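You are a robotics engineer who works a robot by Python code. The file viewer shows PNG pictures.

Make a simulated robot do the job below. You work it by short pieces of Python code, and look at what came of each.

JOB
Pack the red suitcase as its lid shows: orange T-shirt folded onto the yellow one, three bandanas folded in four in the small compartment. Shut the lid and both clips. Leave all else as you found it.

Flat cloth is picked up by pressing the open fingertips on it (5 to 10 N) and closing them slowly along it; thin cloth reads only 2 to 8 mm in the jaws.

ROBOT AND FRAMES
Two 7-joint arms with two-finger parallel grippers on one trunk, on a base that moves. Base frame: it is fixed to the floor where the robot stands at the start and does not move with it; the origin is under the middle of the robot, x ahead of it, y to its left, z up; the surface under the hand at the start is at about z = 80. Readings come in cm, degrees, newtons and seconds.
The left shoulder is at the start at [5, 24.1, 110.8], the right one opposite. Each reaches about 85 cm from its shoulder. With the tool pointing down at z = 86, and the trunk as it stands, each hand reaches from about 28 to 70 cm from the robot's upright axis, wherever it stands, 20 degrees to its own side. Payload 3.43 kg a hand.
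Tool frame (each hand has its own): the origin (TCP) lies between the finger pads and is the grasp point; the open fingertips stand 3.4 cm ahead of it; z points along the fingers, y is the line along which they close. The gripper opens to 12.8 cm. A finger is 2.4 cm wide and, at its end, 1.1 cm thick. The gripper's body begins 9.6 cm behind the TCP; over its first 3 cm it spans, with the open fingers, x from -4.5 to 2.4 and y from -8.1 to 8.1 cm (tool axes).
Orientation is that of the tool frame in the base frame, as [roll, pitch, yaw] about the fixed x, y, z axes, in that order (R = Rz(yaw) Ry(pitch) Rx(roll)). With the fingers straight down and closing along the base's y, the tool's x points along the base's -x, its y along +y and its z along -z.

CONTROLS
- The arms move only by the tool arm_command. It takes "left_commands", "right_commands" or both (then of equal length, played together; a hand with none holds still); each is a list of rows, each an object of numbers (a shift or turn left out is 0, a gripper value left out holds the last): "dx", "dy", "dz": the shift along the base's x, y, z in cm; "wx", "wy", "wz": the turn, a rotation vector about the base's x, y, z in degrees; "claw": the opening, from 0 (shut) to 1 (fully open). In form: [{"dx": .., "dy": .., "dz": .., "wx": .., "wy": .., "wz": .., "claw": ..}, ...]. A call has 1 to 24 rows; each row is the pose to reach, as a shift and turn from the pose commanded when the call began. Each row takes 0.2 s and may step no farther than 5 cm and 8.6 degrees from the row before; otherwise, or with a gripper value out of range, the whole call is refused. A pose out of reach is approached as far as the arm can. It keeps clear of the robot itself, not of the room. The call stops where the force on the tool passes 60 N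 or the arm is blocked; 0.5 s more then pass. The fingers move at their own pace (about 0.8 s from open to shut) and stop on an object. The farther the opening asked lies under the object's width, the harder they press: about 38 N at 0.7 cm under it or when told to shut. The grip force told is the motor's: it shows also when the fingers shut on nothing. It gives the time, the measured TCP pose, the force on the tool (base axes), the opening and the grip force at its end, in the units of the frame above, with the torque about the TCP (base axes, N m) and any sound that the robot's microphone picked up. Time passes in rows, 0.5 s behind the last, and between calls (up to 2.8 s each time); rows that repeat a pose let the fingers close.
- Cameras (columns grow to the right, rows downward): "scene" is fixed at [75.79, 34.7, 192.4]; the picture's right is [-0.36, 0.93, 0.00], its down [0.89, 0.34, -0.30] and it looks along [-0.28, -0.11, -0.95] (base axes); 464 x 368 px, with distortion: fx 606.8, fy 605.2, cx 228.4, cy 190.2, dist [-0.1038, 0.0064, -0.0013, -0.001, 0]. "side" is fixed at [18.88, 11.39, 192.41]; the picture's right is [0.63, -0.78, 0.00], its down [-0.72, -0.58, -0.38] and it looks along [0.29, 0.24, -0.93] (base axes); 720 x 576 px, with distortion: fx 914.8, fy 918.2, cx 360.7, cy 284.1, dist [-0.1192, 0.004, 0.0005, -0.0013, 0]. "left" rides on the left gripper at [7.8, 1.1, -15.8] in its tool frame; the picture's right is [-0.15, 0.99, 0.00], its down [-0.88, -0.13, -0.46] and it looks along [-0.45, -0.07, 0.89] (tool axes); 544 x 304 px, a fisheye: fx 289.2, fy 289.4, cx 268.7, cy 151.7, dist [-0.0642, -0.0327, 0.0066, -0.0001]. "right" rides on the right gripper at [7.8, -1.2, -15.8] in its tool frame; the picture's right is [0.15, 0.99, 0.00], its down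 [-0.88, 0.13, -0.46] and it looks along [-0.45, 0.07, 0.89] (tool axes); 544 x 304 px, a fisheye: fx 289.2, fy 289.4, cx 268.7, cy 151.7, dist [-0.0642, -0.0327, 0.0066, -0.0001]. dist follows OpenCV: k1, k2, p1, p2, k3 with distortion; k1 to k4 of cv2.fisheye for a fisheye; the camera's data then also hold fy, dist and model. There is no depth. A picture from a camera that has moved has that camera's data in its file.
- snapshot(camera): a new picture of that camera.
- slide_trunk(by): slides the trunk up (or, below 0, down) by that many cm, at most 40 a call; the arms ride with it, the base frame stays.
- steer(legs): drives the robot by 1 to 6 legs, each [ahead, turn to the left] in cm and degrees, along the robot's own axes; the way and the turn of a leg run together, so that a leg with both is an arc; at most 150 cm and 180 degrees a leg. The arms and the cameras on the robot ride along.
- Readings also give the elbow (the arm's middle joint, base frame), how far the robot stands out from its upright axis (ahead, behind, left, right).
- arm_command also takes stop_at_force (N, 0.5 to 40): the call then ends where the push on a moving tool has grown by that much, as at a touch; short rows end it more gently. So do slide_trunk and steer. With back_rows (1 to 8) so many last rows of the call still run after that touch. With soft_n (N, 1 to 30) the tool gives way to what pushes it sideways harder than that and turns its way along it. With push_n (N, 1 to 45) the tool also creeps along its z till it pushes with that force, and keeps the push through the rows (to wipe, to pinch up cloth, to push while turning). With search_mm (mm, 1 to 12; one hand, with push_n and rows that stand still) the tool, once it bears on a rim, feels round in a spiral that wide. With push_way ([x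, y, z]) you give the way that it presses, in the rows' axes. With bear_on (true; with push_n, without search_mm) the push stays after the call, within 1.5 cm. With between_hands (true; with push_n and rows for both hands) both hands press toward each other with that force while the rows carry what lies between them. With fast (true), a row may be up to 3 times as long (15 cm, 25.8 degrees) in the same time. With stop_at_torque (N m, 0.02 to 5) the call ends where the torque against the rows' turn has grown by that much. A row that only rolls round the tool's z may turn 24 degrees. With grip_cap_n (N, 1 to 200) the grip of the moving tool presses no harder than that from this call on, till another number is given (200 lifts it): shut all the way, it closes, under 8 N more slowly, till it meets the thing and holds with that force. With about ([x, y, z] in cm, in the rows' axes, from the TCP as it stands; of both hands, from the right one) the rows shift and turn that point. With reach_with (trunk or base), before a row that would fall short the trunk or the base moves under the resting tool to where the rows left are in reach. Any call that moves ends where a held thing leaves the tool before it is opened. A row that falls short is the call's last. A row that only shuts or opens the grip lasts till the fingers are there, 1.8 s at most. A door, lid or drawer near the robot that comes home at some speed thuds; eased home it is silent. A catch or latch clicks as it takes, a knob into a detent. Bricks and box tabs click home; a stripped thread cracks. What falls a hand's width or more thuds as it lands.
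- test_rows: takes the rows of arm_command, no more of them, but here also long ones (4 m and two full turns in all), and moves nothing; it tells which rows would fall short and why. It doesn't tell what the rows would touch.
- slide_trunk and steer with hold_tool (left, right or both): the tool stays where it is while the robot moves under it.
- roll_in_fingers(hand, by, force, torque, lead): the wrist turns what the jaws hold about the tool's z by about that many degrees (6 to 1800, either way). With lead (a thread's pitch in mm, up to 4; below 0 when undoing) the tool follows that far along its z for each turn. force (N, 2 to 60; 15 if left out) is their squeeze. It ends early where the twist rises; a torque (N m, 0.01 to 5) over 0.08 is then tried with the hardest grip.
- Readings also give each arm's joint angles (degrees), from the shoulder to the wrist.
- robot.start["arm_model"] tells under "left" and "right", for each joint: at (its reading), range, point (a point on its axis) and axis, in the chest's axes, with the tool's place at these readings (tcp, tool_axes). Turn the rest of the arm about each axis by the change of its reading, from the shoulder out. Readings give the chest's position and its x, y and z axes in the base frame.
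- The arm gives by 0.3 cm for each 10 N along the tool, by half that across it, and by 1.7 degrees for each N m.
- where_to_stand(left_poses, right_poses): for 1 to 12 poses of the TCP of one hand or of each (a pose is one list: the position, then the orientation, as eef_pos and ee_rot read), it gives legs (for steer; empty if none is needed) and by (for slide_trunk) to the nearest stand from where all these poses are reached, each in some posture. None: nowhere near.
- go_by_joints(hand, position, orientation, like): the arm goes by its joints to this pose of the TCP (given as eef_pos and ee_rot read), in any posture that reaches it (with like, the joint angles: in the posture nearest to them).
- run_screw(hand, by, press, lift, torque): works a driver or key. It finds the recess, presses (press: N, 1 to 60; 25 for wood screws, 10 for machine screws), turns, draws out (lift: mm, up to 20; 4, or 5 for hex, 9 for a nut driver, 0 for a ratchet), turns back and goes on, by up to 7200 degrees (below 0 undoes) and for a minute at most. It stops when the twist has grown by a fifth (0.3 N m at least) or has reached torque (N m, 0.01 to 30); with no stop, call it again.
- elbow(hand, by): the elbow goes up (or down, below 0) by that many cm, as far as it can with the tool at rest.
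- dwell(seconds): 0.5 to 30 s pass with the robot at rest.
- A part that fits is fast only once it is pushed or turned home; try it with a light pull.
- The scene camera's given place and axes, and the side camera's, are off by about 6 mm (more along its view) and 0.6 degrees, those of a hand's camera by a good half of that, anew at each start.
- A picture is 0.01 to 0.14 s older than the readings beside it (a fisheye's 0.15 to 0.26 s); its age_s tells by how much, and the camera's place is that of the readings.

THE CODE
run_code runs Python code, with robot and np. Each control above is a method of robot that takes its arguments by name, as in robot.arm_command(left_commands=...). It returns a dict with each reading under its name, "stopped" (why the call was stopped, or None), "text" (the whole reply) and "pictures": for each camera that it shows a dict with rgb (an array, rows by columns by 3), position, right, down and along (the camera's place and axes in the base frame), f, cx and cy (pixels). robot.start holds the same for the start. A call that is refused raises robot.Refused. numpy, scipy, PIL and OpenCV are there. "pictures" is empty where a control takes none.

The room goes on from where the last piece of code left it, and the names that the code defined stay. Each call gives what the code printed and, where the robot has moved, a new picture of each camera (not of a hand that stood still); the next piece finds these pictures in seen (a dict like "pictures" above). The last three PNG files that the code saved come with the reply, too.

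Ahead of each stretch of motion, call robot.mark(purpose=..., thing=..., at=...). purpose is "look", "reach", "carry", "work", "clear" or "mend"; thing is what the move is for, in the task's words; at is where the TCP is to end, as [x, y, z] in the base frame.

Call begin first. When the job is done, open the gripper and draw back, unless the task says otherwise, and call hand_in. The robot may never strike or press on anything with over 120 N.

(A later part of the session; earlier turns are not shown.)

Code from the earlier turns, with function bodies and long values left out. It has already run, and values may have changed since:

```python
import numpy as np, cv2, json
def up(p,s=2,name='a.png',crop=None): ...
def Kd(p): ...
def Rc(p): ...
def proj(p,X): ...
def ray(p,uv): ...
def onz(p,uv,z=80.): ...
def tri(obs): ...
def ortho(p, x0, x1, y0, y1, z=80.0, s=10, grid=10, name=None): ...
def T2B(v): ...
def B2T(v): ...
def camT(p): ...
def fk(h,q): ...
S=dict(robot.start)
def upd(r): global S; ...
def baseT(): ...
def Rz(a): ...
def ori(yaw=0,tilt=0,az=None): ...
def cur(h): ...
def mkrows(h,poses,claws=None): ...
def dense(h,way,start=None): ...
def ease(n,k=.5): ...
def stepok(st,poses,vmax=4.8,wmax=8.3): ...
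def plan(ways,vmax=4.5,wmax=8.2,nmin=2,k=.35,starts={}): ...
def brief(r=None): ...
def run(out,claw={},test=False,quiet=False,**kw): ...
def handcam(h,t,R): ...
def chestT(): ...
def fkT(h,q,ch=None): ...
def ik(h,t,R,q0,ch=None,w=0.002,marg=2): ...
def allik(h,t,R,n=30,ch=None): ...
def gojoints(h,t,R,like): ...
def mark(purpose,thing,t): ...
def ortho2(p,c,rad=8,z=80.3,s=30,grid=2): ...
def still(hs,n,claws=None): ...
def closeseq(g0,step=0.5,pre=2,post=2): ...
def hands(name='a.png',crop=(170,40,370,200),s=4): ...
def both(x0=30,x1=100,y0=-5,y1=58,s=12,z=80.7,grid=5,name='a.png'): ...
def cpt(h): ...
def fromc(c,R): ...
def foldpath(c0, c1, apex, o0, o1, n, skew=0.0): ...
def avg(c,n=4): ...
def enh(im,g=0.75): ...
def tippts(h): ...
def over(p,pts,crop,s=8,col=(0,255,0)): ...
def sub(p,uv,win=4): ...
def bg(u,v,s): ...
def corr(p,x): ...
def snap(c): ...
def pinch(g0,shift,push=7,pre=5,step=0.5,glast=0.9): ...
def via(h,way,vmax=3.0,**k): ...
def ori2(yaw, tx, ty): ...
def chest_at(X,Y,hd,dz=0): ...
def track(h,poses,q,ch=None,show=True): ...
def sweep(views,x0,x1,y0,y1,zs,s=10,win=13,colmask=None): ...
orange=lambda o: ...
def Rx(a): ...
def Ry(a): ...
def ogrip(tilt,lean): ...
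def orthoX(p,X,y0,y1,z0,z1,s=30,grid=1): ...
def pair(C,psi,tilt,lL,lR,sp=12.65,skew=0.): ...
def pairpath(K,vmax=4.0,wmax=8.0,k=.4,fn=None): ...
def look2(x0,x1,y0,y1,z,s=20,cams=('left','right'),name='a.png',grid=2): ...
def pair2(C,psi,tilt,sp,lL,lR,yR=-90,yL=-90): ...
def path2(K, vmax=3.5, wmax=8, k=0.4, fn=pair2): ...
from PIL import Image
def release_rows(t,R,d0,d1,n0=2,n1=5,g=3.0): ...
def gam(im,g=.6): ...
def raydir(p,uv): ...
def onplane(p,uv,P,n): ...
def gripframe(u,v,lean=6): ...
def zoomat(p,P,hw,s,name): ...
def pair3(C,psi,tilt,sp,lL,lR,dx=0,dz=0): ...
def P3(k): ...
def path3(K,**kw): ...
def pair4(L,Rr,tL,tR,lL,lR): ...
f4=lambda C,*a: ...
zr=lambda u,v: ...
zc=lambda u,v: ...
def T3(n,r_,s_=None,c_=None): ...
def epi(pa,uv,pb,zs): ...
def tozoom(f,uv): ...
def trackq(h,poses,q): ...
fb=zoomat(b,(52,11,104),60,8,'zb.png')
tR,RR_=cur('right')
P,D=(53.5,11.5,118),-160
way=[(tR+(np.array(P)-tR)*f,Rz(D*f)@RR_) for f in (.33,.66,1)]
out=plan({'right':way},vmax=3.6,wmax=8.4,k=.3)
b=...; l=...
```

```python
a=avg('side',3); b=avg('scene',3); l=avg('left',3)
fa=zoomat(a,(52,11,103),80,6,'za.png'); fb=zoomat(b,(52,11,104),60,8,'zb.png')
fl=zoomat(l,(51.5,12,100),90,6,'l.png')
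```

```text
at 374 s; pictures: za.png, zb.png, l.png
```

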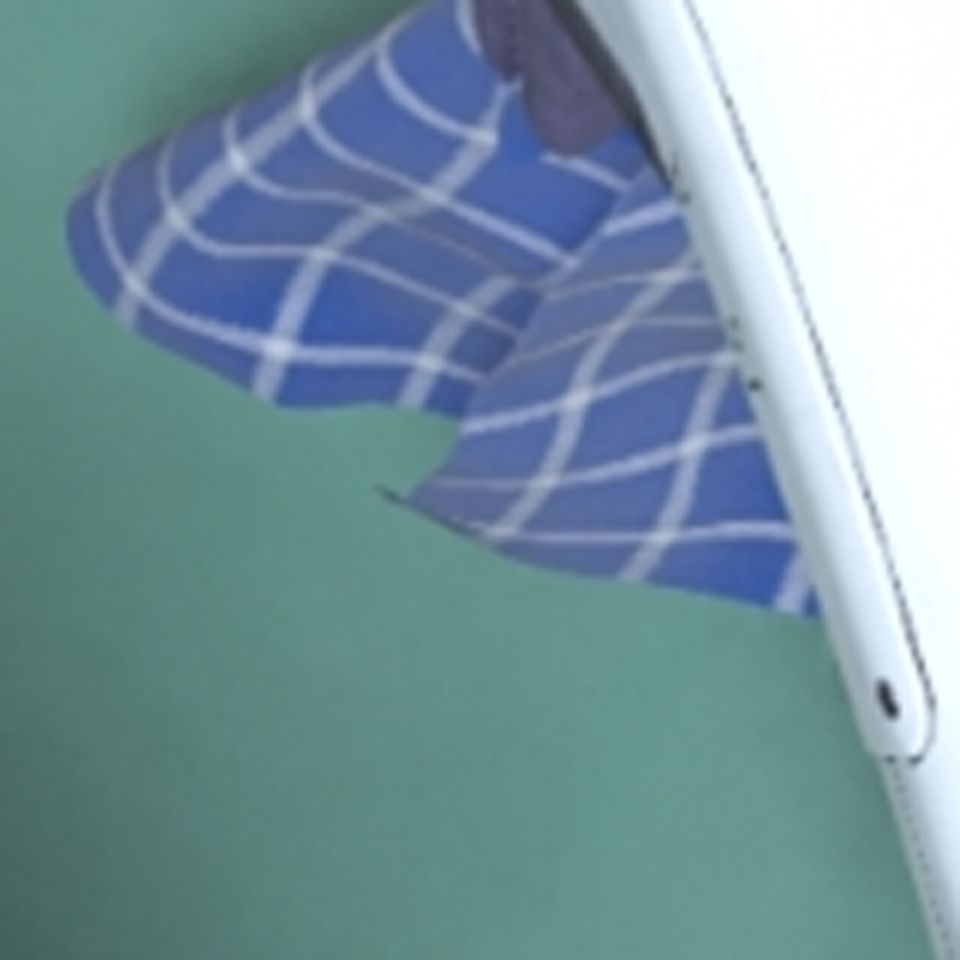

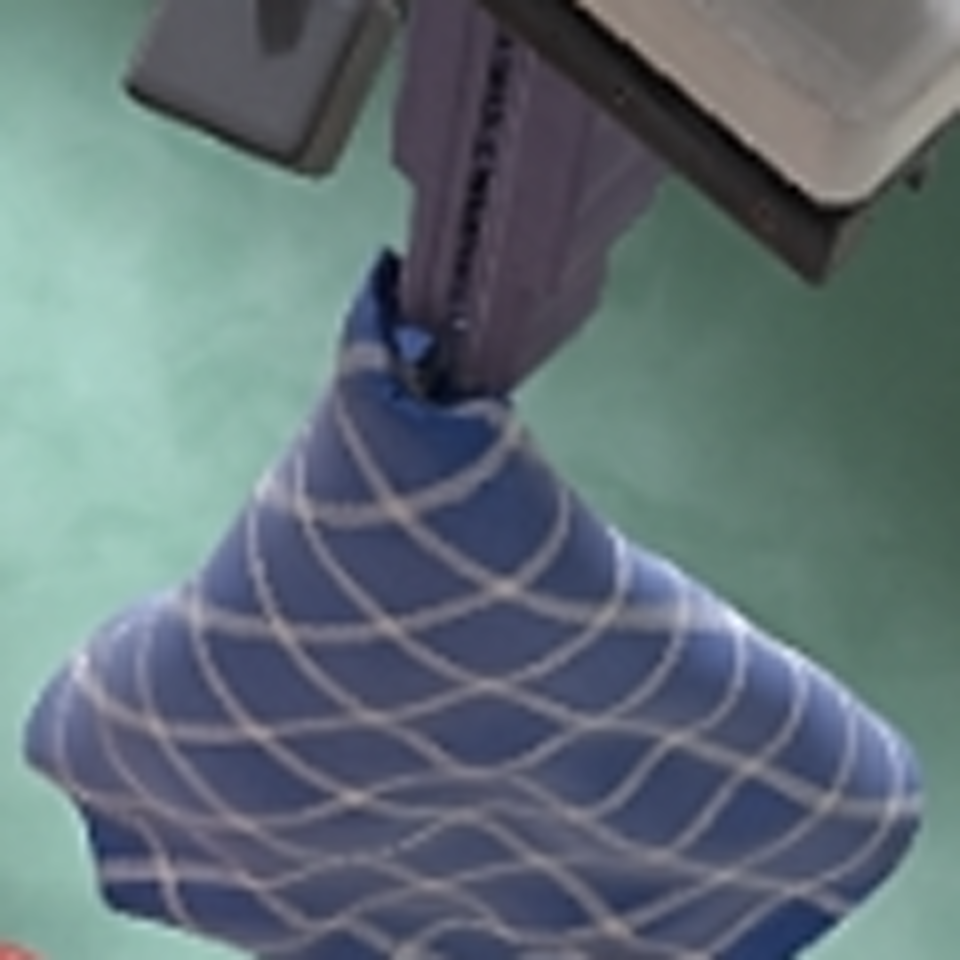

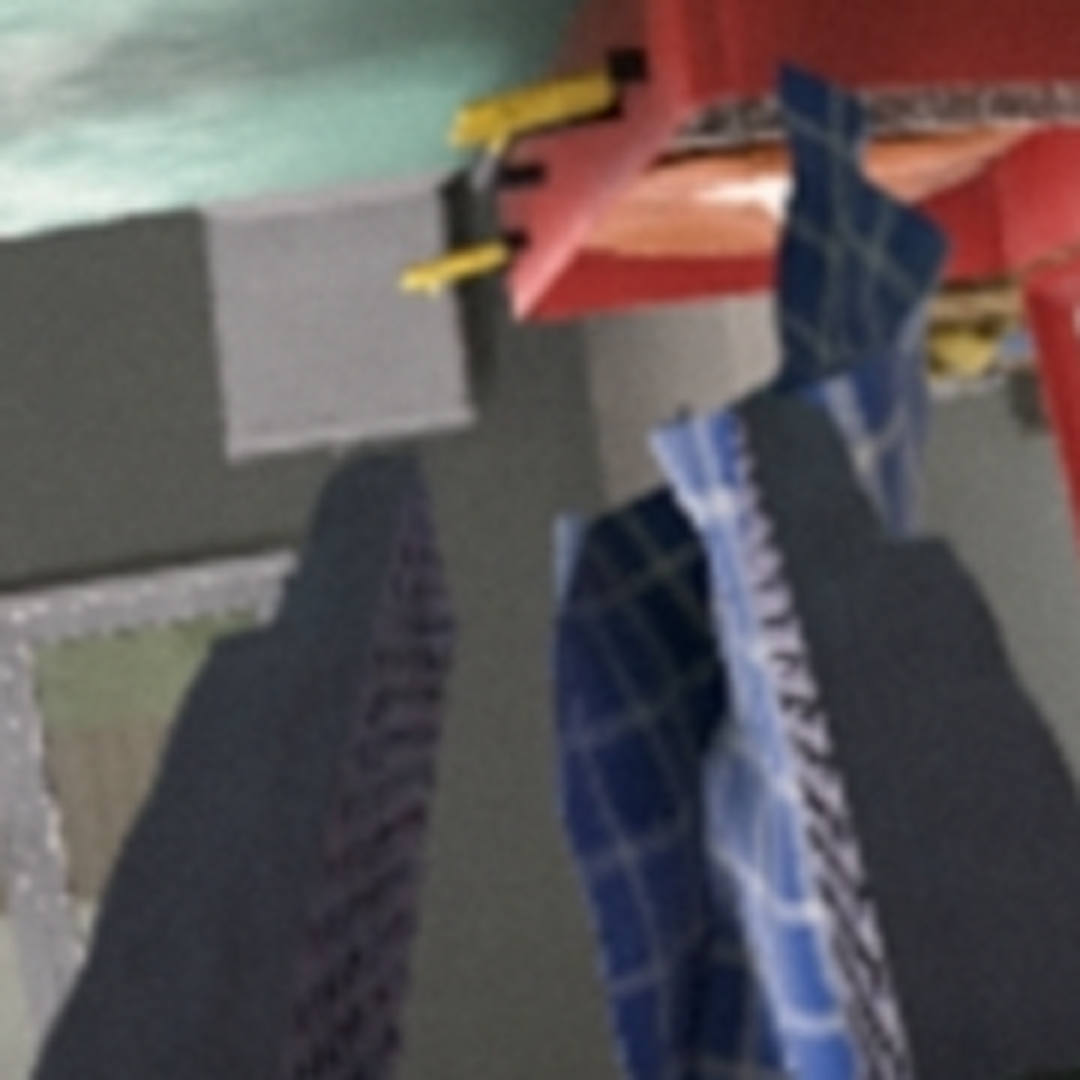

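```python
A,res_=tri([(a,fa(378,488)),(l,fl(585,525))]); print('A',A.round(2),res_)
fl2=zoomat(l,A+[0,0,2],45,12,'l.png'); Image.fromarray(gam(np.array(Image.open('l.png')),0.6)).save('l.png')
# E1 crossings in the side picture -> curve in left picture
for uv in [(392,495),(435,487),(463,428),(505,362),(540,295)]:
    print(uv,[(z,onz(a,fa(*uv),z)[:2].round(1).tolist(),tozoom(fl,proj(l,onz(a,fa(*uv),z)[None])[0]).round().astype(int).tolist()) for z in (100,102,104,106,108,110)])
print('B flap bottom')
for uv in [(125,325),(265,400),(410,407),(465,415)]:
    print(uv,[(z,onz(a,fa(*uv),z)[:2].round(1).tolist(),tozoom(fl,proj(l,onz(a,fa(*uv),z)[None])[0]).round().astype(int).tolist()) for z in (94,95,96,97,98)])
print('A flap bottom')
for uv in [(480,540),(630,582),(790,610)]:
    print(uv,[(z,onz(a,fa(*uv),z)[:2].round(1).tolist(),tozoom(fl,proj(l,onz(a,fa(*uv),z)[None])[0]).round().astype(int).tolist()) for z in (97,98,99,100,101)])
```

```text
A [52.27 12.76 99.7 ] [0.06, 0.06]
(392, 495) [(100, [52.1, 12.5], [574, 541]), (102, [51.4, 12.3], [554, 643]), (104, [50.7, 12.2], [534, 745]), (106, [50.1, 12.1], [514, 845]), (108, [49.4, 12.0], [495, 942]), (110, [48.7, 11.9], [477, 1037])]
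(435, 487) [(100, [52.6, 11.8], [591, 538]), (102, [51.9, 11.7], [571, 639]), (104, [51.2, 11.6], [551, 739]), (106, [50.5, 11.5], [532, 837]), (108, [49.8, 11.4], [512, 934]), (110, [49.1, 11.3], [494, 1027])]
(463, 428) [(100, [53.8, 11.8], [649, 530]), (102, [53.1, 11.7], [628, 630]), (104, [52.4, 11.6], [606, 730]), (106, [51.6, 11.5], [585, 828]), (108, [50.9, 11.4], [564, 925]), (110, [50.2, 11.3], [544, 1019])]
(505, 362) [(100, [55.3, 11.6], [715, 522]), (102, [54.5, 11.5], [692, 621]), (104, [53.8, 11.4], [670, 719]), (106, [53.0, 11.3], [647, 817]), (108, [52.3, 11.2], [624, 913]), (110, [51.5, 11.1], [602, 1007])]
(540, 295) [(100, [56.7, 11.6], [780, 513]), (102, [55.9, 11.5], [756, 611]), (104, [55.1, 11.4], [732, 709]), (106, [54.4, 11.3], [708, 807]), (108, [53.6, 11.2], [683, 902]), (110, [52.8, 11.1], [659, 996])]
B flap bottom
(125, 325) [(94, [55.0, 18.8], [748, 169]), (95, [54.7, 18.7], [736, 227]), (96, [54.3, 18.5], [723, 286]), (97, [54.0, 18.4], [710, 346]), (98, [53.6, 18.3], [697, 406])]
(265, 400) [(94, [54.8, 15.7], [698, 205]), (95, [54.5, 15.7], [687, 259]), (96, [54.1, 15.6], [675, 313]), (97, [53.8, 15.5], [664, 367]), (98, [53.4, 15.4], [652, 422])]
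(410, 407) [(94, [55.9, 13.2], [721, 226]), (95, [55.5, 13.1], [711, 276]), (96, [55.2, 13.1], [700, 326]), (97, [54.8, 13.0], [689, 376]), (98, [54.5, 12.9], [678, 427])]
(465, 415) [(94, [56.2, 12.2], [724, 234]), (95, [55.8, 12.1], [714, 282]), (96, [55.5, 12.1], [704, 331]), (97, [55.1, 12.0], [693, 380]), (98, [54.7, 12.0], [682, 429])]
A flap bottom
(480, 540) [(97, [53.0, 10.8], [586, 397]), (98, [52.7, 10.8], [576, 445]), (99, [52.3, 10.7], [567, 494]), (100, [52.0, 10.7], [557, 543]), (101, [51.7, 10.7], [548, 592])]
(630, 582) [(97, [53.5, 8.0], [586, 407]), (98, [53.1, 8.0], [577, 452]), (99, [52.8, 8.0], [569, 497]), (100, [52.4, 8.0], [560, 543]), (101, [52.1, 8.0], [551, 588])]
(790, 610) [(97, [54.2, 5.2], [599, 415]), (98, [53.9, 5.2], [591, 456]), (99, [53.5, 5.2], [582, 498]), (100, [53.2, 5.3], [574, 541]), (101, [52.8, 5.3], [566, 583])]
at 374 s; pictures: l.png
```

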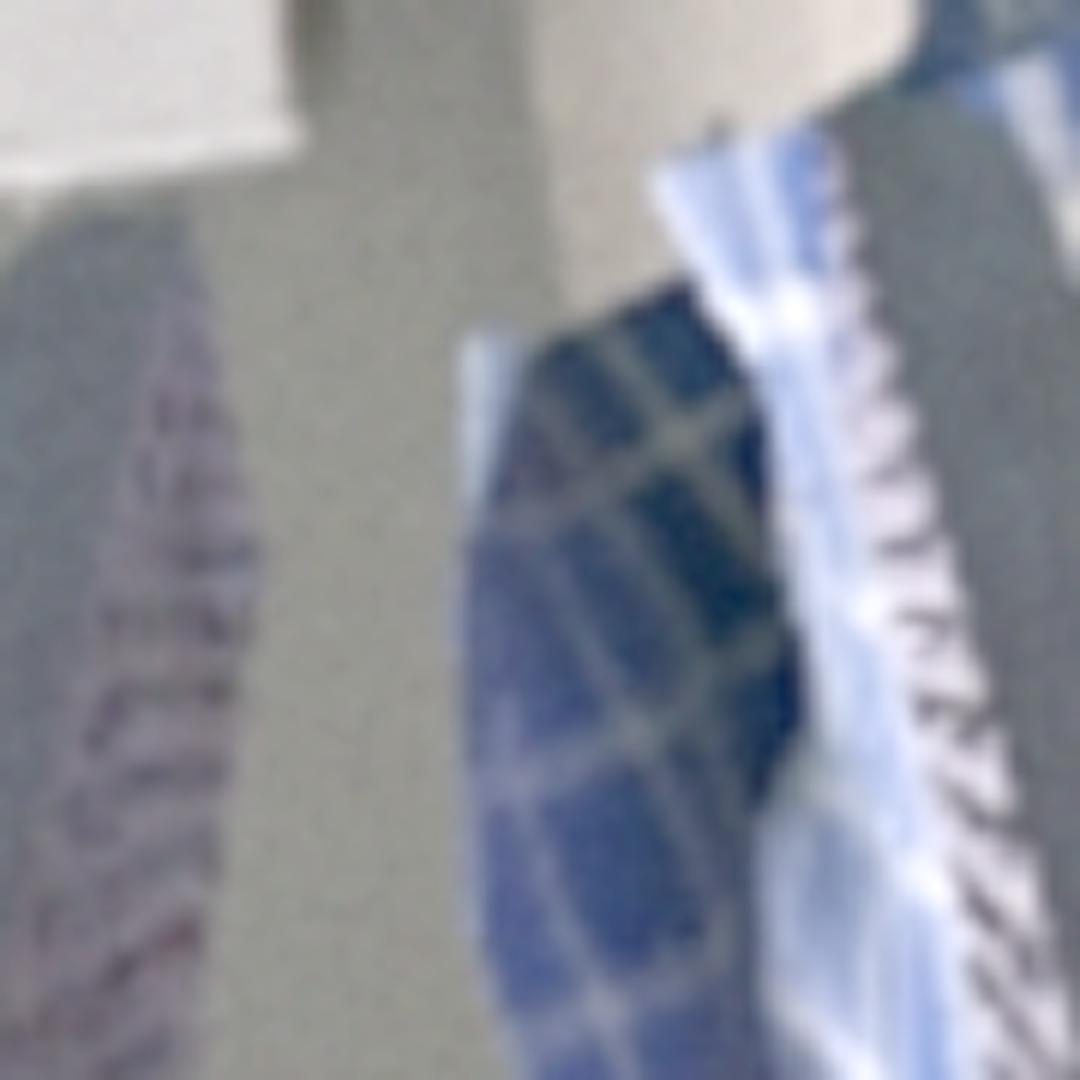

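```python
u=np.array([-.25,-.25,.93]); u/=np.linalg.norm(u); v=np.array([.22,-.95,-.2]); v-=u*(u@v); v/=np.linalg.norm(v)
RL=gripframe(u,v,lean=3); G=np.array([52.1,10.85,100.55]); print(RL.round(2))
out=plan({'left':[(G-8*RL[:,2]+[-.3,0,0],RL),(G-4*RL[:,2],RL)]},vmax=2.8,wmax=6)
t=run(out,test=True)
o2=plan({'left':[(G-8*RL[:,2]+[-.3,0,0],RL),(G,RL)]},vmax=2.8,wmax=6); t=run(o2,test=True)
q=track('left',o2['left'][::3]+[o2['left'][-1]],np.array(S['left_joint angles']))
```

```text
[[ 0.26  0.94  0.21]
 [ 0.2   0.16 -0.97]
 [-0.94  0.3  -0.15]]
6 rows: left hand would fall short: row 5, 6 (row 5: joint 3, 5 at its end (1 is at the shoulder); short by 1.8 cm and 1.0 degrees; another posture of the arm reaches the last pose; with reach_with the robot looks for a place from which the rows are in reach)
8 rows: left hand would fall short: row 5, 6, 7, 8 (row 5: joint 3, 5 at its end (1 is at the shoulder); short by 0.8 cm and 1.0 degrees; another posture of the arm reaches the last pose; with reach_with the robot looks for a place from which the rows are in reach)
l [ 50.  26. 101.] [ 86. 100. -88. 125. 154. -48. -78.] 0.0 elb [ 18.  65. 111.] wr [ 45.  51. 110.]
l [ 50.  20. 102.] [ 111.   94. -119.  130.  162.  -35.  -98.] 0.01 elb [ 21.  65. 110.] wr [ 44.  46. 107.]
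l [ 51.  13. 101.] [  71.   80.  -82.  131.  162.  -20. -102.] 0.01 elb [ 28.  63. 109.] wr [ 46.  39. 105.]
l [ 52.  11. 101.] [  72.   75.  -85.  130.  159.  -17. -100.] 0.0 elb [ 31.  62. 108.] wr [ 47.  37. 105.]
at 374 s; pictures: scene, side
```

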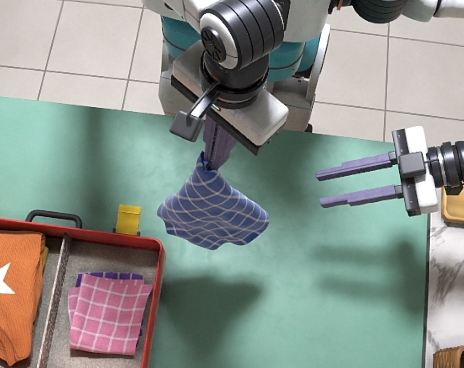

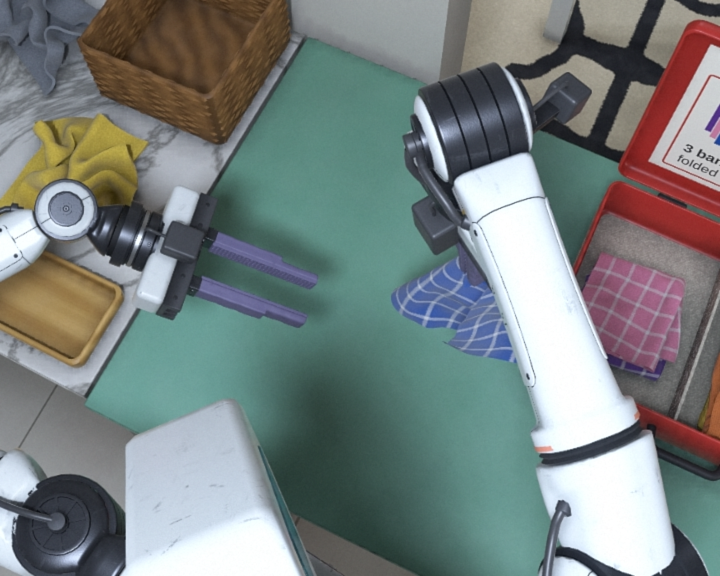

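```python
for lean in (-2,-6,-10):
    RL=gripframe(u,v,lean=lean); 
    o2=plan({'left':[(G-8*RL[:,2]+[-.3,0,0],RL),(G,RL)]},vmax=2.2,wmax=6); print(lean,RL[:,2].round(2)); t=run(o2,test=True)
```

```text
-2 [ 0.23 -0.95 -0.23]
10 rows: every row is in reach
-6 [ 0.25 -0.92 -0.29]
9 rows: every row is in reach
-10 [ 0.26 -0.9  -0.36]
10 rows: every row is in reach
at 374 s; pictures: scene, side
```

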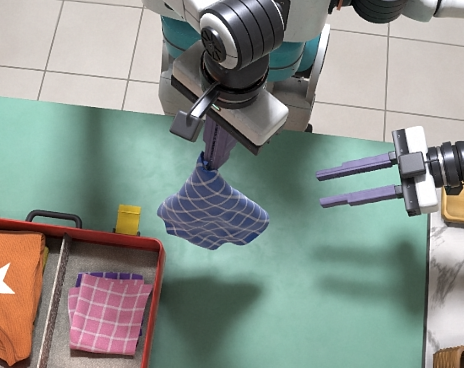

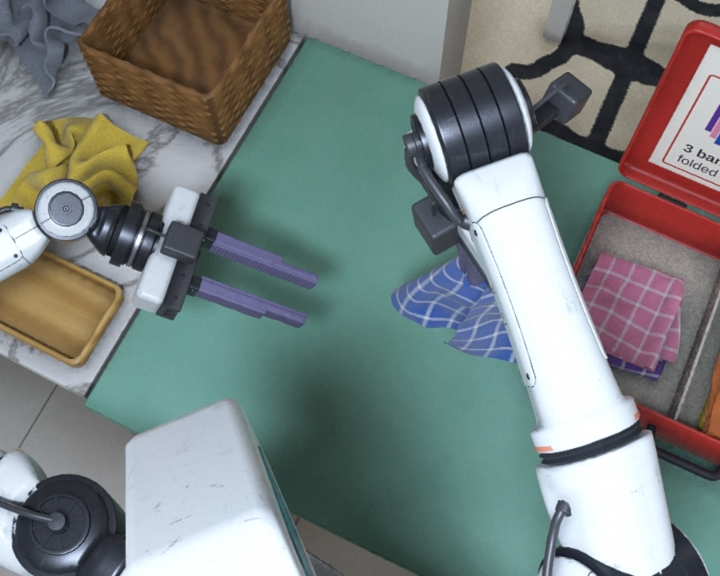

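```python
RL=gripframe(u,v,lean=-3)
out=plan({'left':[(G-9*RL[:,2]+[-.3,0,0],RL),(G-3.8*RL[:,2],RL)]},vmax=2.4,wmax=6)
mark('reach','second corner of the blue bandana',G)
r=run(out,claw={'left':2.8/12.8})
a=snap('side'); l=snap('left')
fa=zoomat(a,A,50,9,'za.png'); fl=zoomat(l,A+[0,0,1],70,7,'l.png'); Image.fromarray(gam(np.array(Image.open('l.png')),0.7)).save('l.png')
```

```text
stopped: None | t 375.7
left tip [ 51.19  14.28 101.46] tilt 76 az -76 y [0.94 0.15 0.29] F [-0.6 -0.1  0.6] gap 2.85 grip 0.0 q [83.7, 82.9, -89.5, 133.5, 144.8, -21.8, -80.0]
right tip [ 53.53  11.49 117.97] tilt 8 az -40 y [-0.57 -0.82  0.01] F [-0.1 -2.3 -0.8] gap 0.2 grip 17.2 q [147.3, -15.1, -120.7, 44.1, -29.7, 104.4, 78.9]
left joints allow a turn about the tool's z of: [100.0, -270.0]
at 376 s; pictures: scene, left, side, za.png, l.png
```

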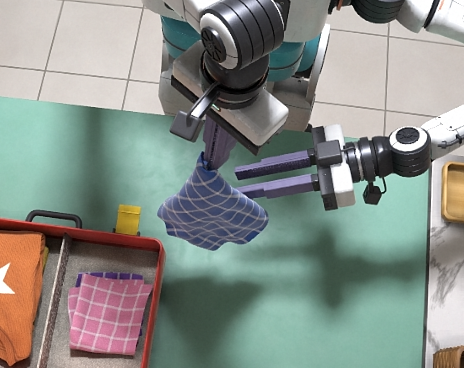

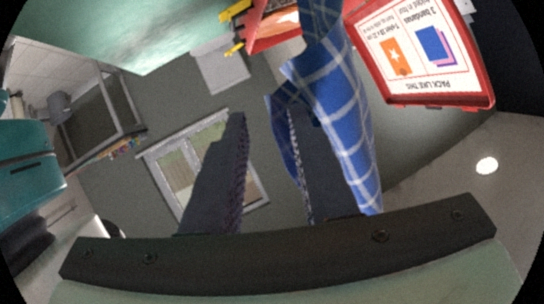

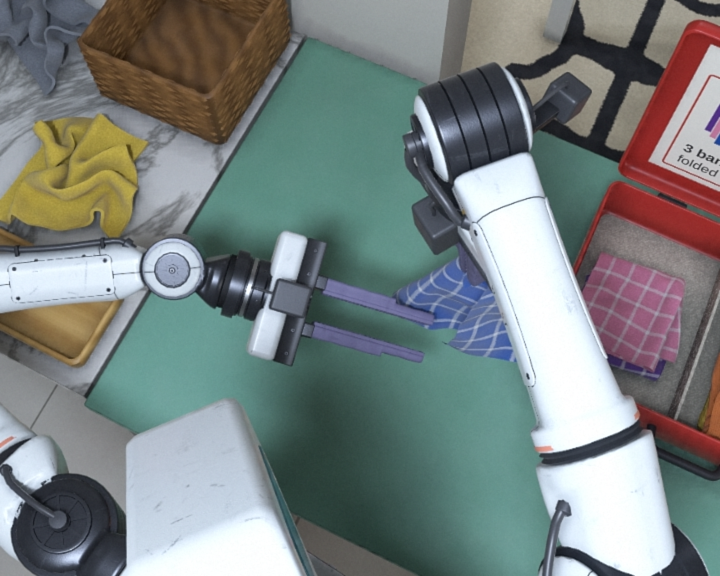

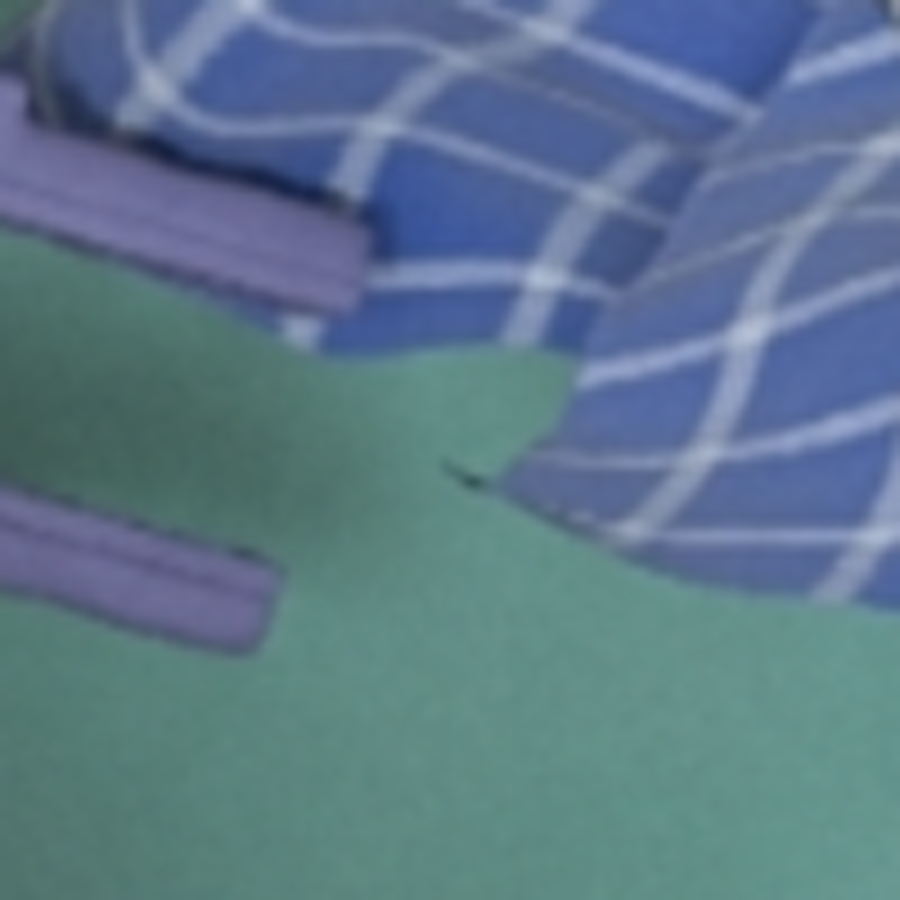

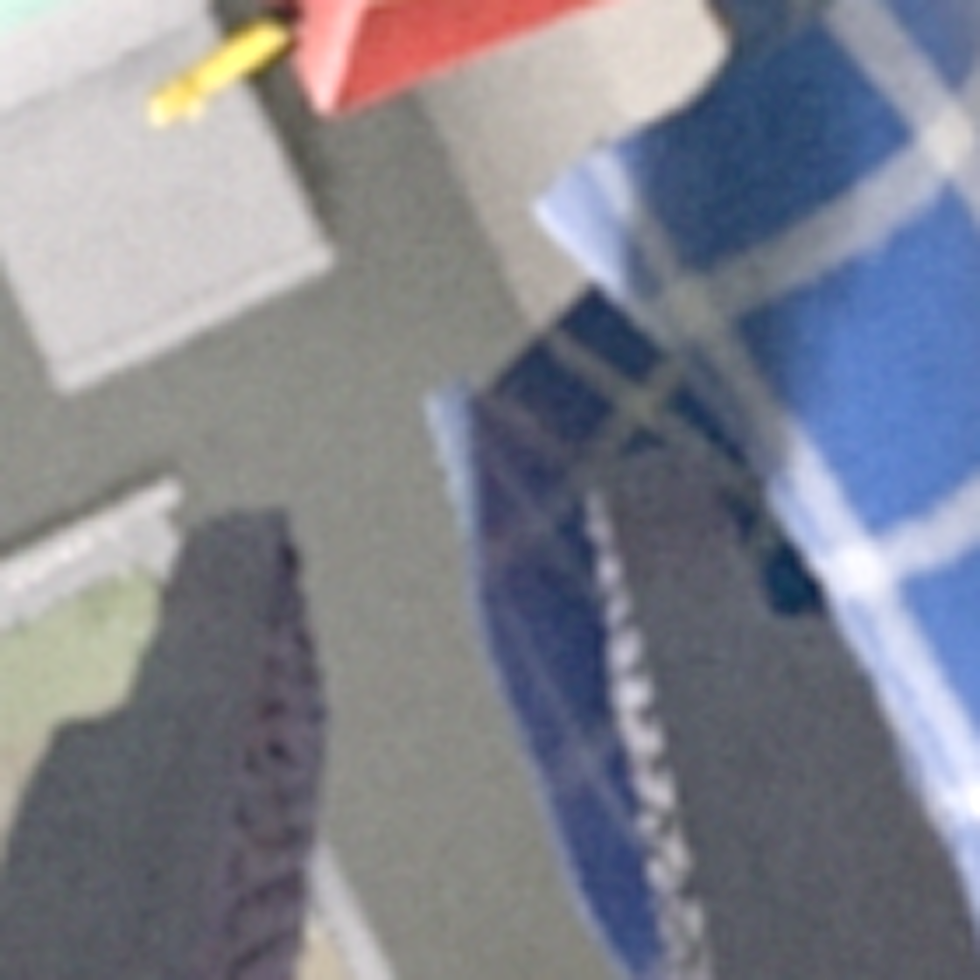

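```python
A2,res_=tri([(a,fa(443,463)),(l,fl(470,392))]); print(A2.round(2),res_)
G2=G+np.clip(A2-A,-.6,.6)*[.5,1,1]; print(G2)
out=plan({'left':[(G2,RL)]},vmax=1.6,wmax=6,nmin=3)
n=len(out['left']); out['left']+=[out['left'][-1]]*2
r=run(out,claw={'left':[2.7/12.8]*(n-1)+[2.2/12.8,0,0]})
a=snap('side'); l=snap('left')
fa=zoomat(a,A,50,9,'za.png'); fl=zoomat(l,A+[0,0,1],70,7,'l.png'); Image.fromarray(gam(np.array(Image.open('l.png')),0.7)).save('l.png')
```

```text
[52.34 12.85 99.6 ] [0.13, 0.13]
[ 52.13305401  10.94000543 100.44480115]
stopped: None | t 377.4
left tip [ 52.11  11.04 100.49] tilt 76 az -76 y [0.94 0.15 0.3 ] F [-0.8  0.3 -0.5] gap 0.16 grip 37.9 q [84.9, 75.5, -92.8, 132.4, 135.5, -15.6, -71.9]
right tip [ 53.51  11.5  117.98] tilt 8 az -39 y [-0.57 -0.82  0.01] F [-0.6 -1.7  0.4] gap 0.2 grip 16.9 q [147.2, -15.1, -120.6, 44.0, -29.7, 104.4, 78.9]
left joints allow a turn about the tool's z of: [120.0, -270.0]
at 378 s; pictures: scene, left, side, za.png, l.png
```

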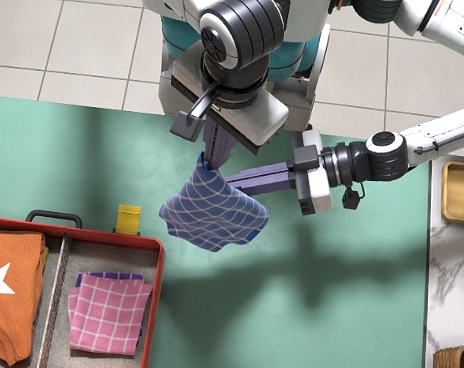

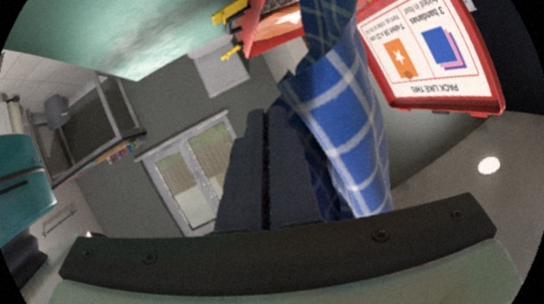

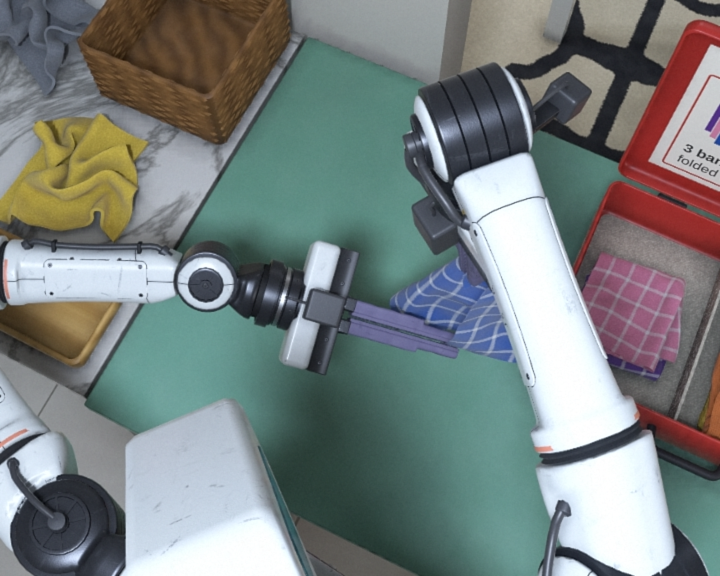

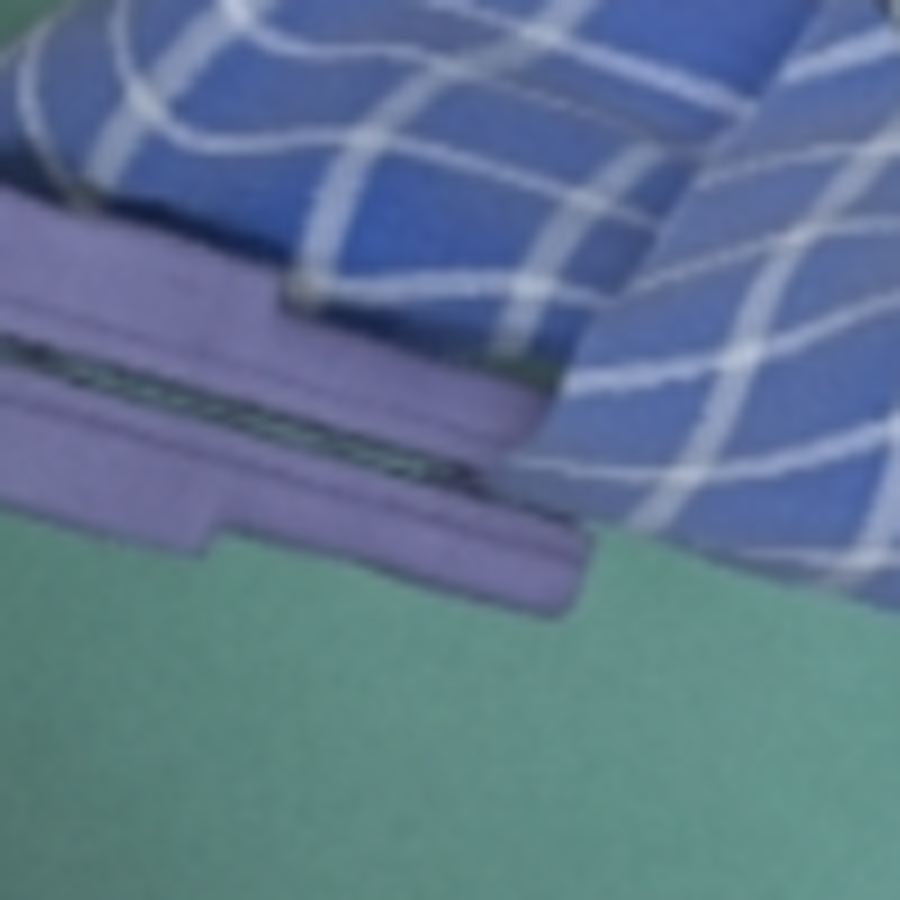

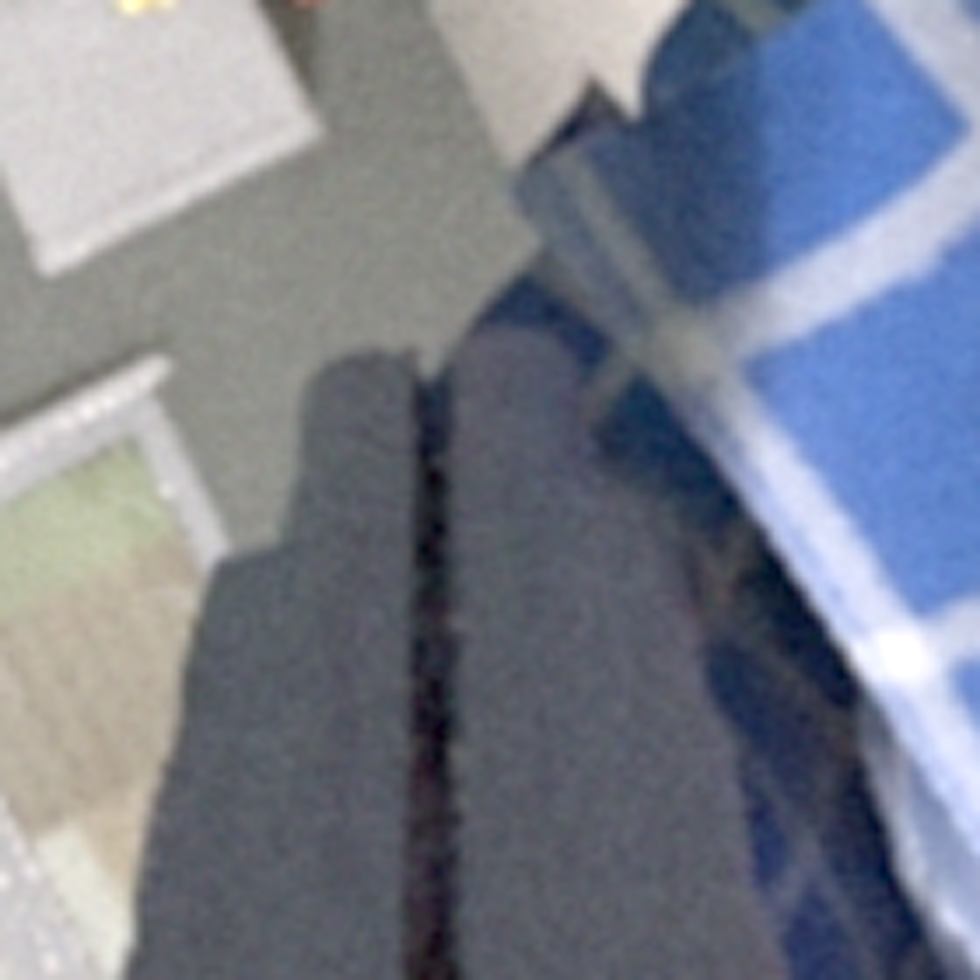

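```python
tL,RL_=cur('left'); tR,RR_=cur('right')
wayL=[((47.5,14,103),ori(-80,60,-76)),((45.5,21,110),ori(-86,38,-84)),((48,27,117),ori(-90,14,-90))]
wayR=[((54.5,10,116.5),ori(-215,4,0)),((53,10,111),ori(-212,12,85)),((50.5,15,103.5),ori(-208,24,90))]
out=plan({'left':wayL,'right':wayR},vmax=3,wmax=6)
print([round(float(np.linalg.norm(p[0]-q[0])),1) for p,q in zip(out['left'],out['right'])])
t=run(out,test=True)
q=track('right',out['right'][::4]+[out['right'][-1]],np.array(S['right_joint angles']))
q=track('right',[((50,9,103),ori(-170,35,90)),((50,5,101),ori(-125,50,90)),((50,5,98),ori(-90,68,90))],q)
q=track('left',out['left'][::4]+[out['left'][-1]],np.array(S['left_joint angles']))
```

```text
[17.1, 16.6, 15.8, 14.7, 13.3, 12.0, 11.5, 12.0, 12.9, 13.8, 14.9, 16.0, 17.1, 18.2]
14 rows: every row is in reach
r [ 54.  11. 118.] [ 147.  -13. -121.   46.  -29.  103.   79.] 0.0 elb [ 31.  -7. 135.] wr [ 51.  12. 144.]
r [ 54.  10. 114.] [ 145.   -2. -119.   62.  -27.   91.   79.] 0.0 elb [ 31. -13. 136.] wr [ 53.   7. 141.]
r [ 52.  11. 109.] [ 142.    9. -119.   80.  -27.   74.   79.] 0.0 elb [ 32. -19. 135.] wr [ 52.   3. 135.]
r [ 51.  14. 104.] [ 139.   11. -118.   90.  -27.   61.   80.] 0.0 elb [ 33. -20. 133.] wr [ 51.   4. 129.]
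r [ 50.  15. 104.] [ 138.   11. -118.   92.  -27.   58.   80.] 0.0 elb [ 33. -20. 133.] wr [ 51.   4. 128.]
r [ 50   9 103] [ 128.   32. -111.  104.  -37.   55.   40.] 0.0 elb [ 33. -31. 127.] wr [ 50.  -6. 125.]
r [ 50   5 101] [ 110.   50. -100.  110.  -41.   52.  -14.] 0.0 elb [ 30. -38. 118.] wr [ 50. -16. 118.]
r [50  5 98] [ 83.  57. -87. 111. -34.  46. -69.] 0.0 elb [ 28. -41. 109.] wr [ 50. -20. 108.]
l [ 51.  11. 101.] [ 92.  77. -97. 135. 127. -17. -58.] 0.0 elb [ 30.  63. 111.] wr [ 45.  36. 109.]
l [ 47.  14. 103.] [108.  80. -92. 139. 117. -40. -19.] 0.0 elb [ 28.  63. 113.] wr [ 42.  37. 118.]
l [ 46.  21. 110.] [125.  69. -84. 120. 134. -80. -19.] 0.0 elb [ 31.  61. 118.] wr [ 44.  37. 132.]
l [ 47.  26. 116.] [ 133.   53.  -85.   99.  134. -106.  -22.] 0.0 elb [ 35.  56. 125.] wr [ 47.  34. 142.]
l [ 48.  27. 117.] [ 134.   50.  -86.   95.  133. -110.  -24.] 0.0 elb [ 35.  55. 126.] wr [ 48.  34. 143.]
at 378 s; pictures: scene, side
```

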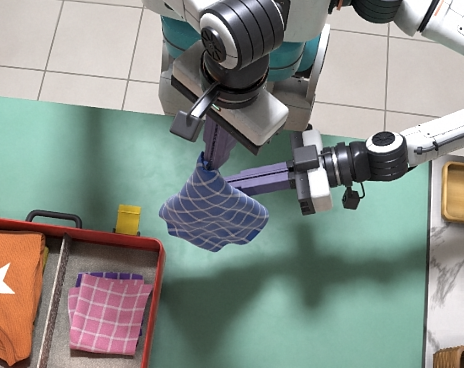

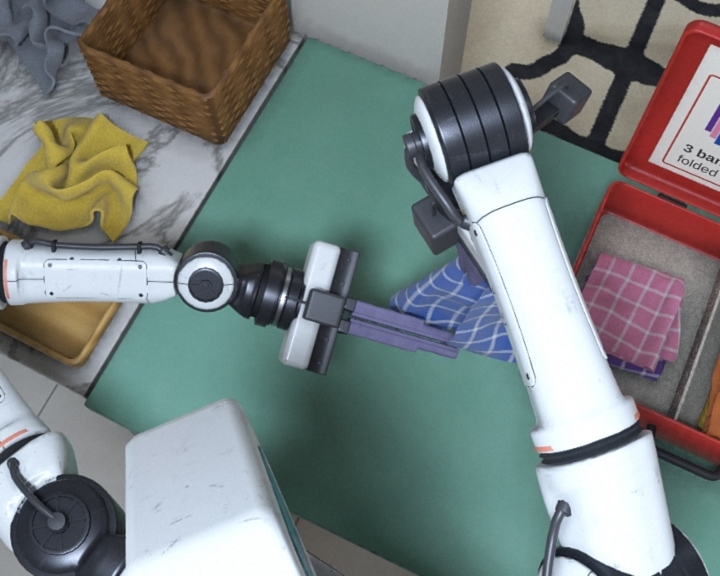

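```python
wayL=[((47,15,103),ori(-80,58,-76)),((46,25.5,110.5),ori(-86,30,-84))]
wayR=[((54.5,10,116.3),ori(-215,4,0)),((53,8.8,111),ori(-212,14,85))]
out=plan({'left':wayL,'right':wayR},vmax=2.8,wmax=6)
print([round(float(np.linalg.norm(p[0]-q[0])),1) for p,q in zip(out['left'],out['right'])])
t=run(out,test=True)
if 'every row' in t['text']:
    mark('work','spread the blue bandana',(46,25.5,110.5)); r=run(out)
```

```text
[17.1, 16.7, 16.3, 15.8, 15.3, 14.8, 14.7, 15.0, 15.8, 16.9, 18.1]
11 rows: every row is in reach
stopped: None | t 380.2
left tip [ 46.07  25.22 110.5 ] tilt 30 az -83 y [1.   0.09 0.02] F [ 2.2 -9.8 -1.2] gap 0.16 grip 37.9 q [135.8, 69.3, -94.8, 116.4, 134.9, -87.3, -22.5]
right tip [ 52.83   9.2  111.04] tilt 15 az 85 y [-0.53 -0.82 -0.22] F [-2.7  7.2  2. ] gap 0.2 grip 16.5 q [142.9, 9.0, -117.4, 76.3, -27.4, 79.8, 79.7]
left joints allow a turn about the tool's z of: [150.0, -200.0] | right joints allow a turn about the tool's z of: [110.0, -270.0]
at 380 s; pictures: scene, right, left, side
```

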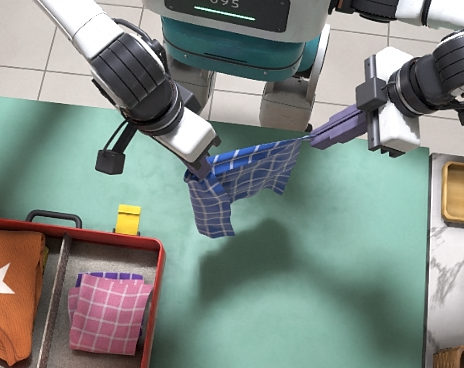

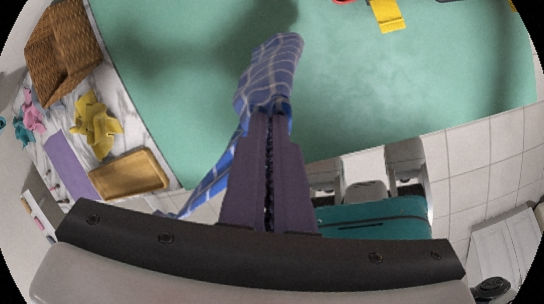

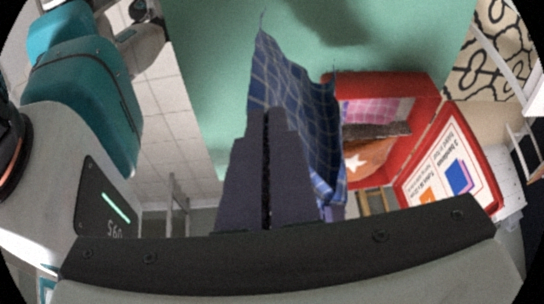

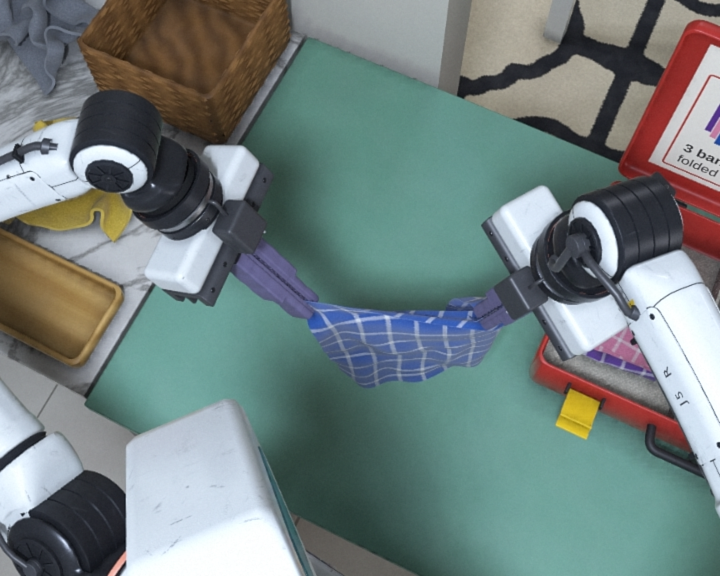

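```python
wayL=[((47,24.5,114),ori(-88,22,-88)),((48,25,117),ori(-90,16,-90))]
wayR=[((51.5,11.5,108.5),ori(-210,20,88)),((50,16,104),ori(-208,26,90))]
out=plan({'left':wayL,'right':wayR},vmax=2.4,wmax=6)
print([round(float(np.linalg.norm(p[0]-q[0])),1) for p,q in zip(out['left'],out['right'])])
n=len(out['left'])
for h in out: out[h]+=[out[h][-1]]*2
t=run(out,test=True)
if 'every row' in t['text']:
    mark('mend','blue bandana: let go of the twisted corner',(50,16,104)); r=run(out,claw={'right':[0]*(n-1)+[3.2/12.8]*3})
    o2=plan({'right':[((50,12,106.5),ori(-190,32,90)),((49.5,6,104),ori(-140,48,90)),((49,4,99),ori(-90,66,90))]},vmax=3.5,wmax=8.3,k=.3)
    t=run(o2,test=True)
    if 'every row' in t['text']:
        mark('reach','free corner of the blue bandana',(49,4,99)); r=run(o2)
```

```text
[15.8, 14.5, 14.0, 14.7, 15.9]
7 rows: every row is in reach
stopped: None | t 383.9
left tip [ 47.99  25.28 117.01] tilt 16 az -90 y [ 1. -0. -0.] F [-1.7 -0.6 -0.4] gap 0.16 grip 37.9 q [140.0, 48.9, -94.2, 95.1, 136.4, -104.9, -25.7]
right tip [ 50.2   15.63 103.95] tilt 25 az 90 y [-0.47 -0.8  -0.37] F [ 0.6 -1.9 -0.6] gap 3.2 grip 0.0 q [136.8, 11.2, -115.4, 91.7, -28.7, 58.3, 81.2]
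left joints allow a turn about the tool's z of: [150.0, -210.0] | right joints allow a turn about the tool's z of: [120.0, -280.0]
18 rows: every row is in reach
stopped: None | t 388.2
left tip [ 47.98  25.27 116.99] tilt 16 az -90 y [ 1. -0. -0.] F [-0.3 -0.4 -1. ] gap 0.16 grip 38.2 q [139.9, 49.0, -94.3, 95.3, 136.4, -104.7, -25.6]
right tip [48.98  3.96 98.98] tilt 66 az 90 y [1. 0. 0.] F [-0.1 -0.9 -1.5] gap 3.2 grip 0.1 q [84.6, 59.3, -85.2, 112.8, -36.5, 48.7, -65.2]
right joints allow a turn about the tool's z of: [280.0, -120.0]
at 388 s; pictures: scene, right, left, side
```

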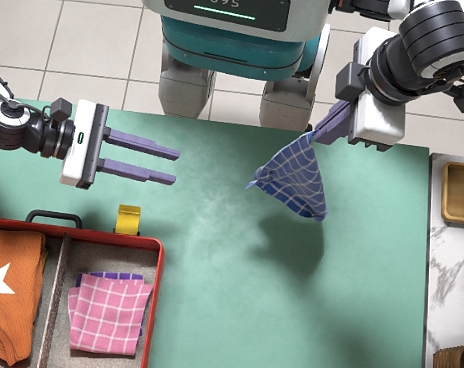

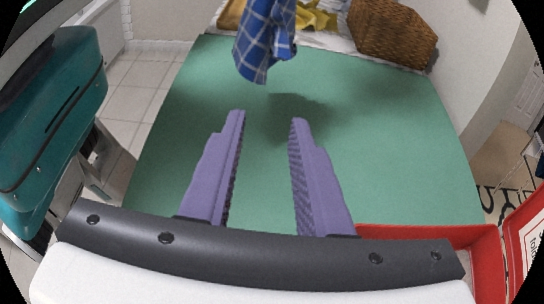

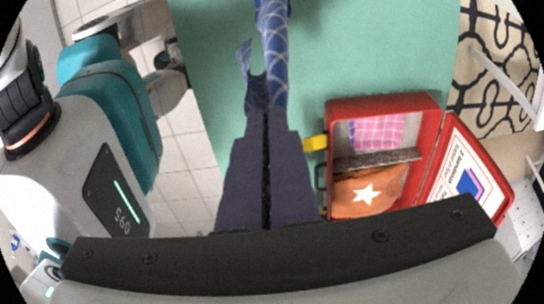

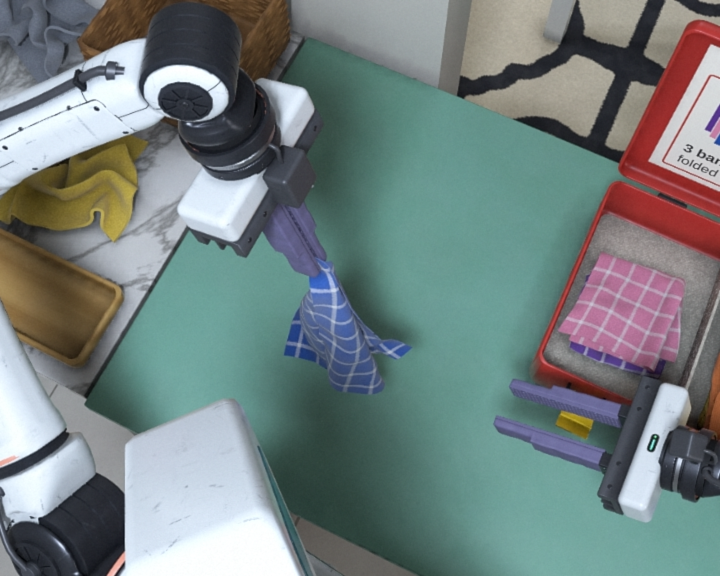

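```python
for i in range(3): a=snap('side'); b=snap('scene'); l=snap('left')
```

```text
at 391 s; pictures: none, as the robot has not moved
```

```python
a=avg('side',3); b=avg('scene',3); l=avg('left',3); rr=avg('right',3)
fa=zoomat(a,(48,23,102),90,6,'za.png'); fb=zoomat(b,(48,23,102),60,9,'zb.png')
i1=cv2.resize(rr['rgb'][0:130,200:330],None,fx=7,fy=7,interpolation=cv2.INTER_CUBIC); i2=cv2.resize(l['rgb'][0:130,200:330],None,fx=7,fy=7,interpolation=cv2.INTER_CUBIC)
Image.fromarray(np.hstack([i1,i2])).save('l.png')
fr=lambda x,y:(200+(x+.5)/7-.5,(y+.5)/7-.5); fl=lambda x,y:(200+(x-910+.5)/7-.5,(y+.5)/7-.5)
```

```text
at 391 s; pictures: za.png, zb.png, l.png
```

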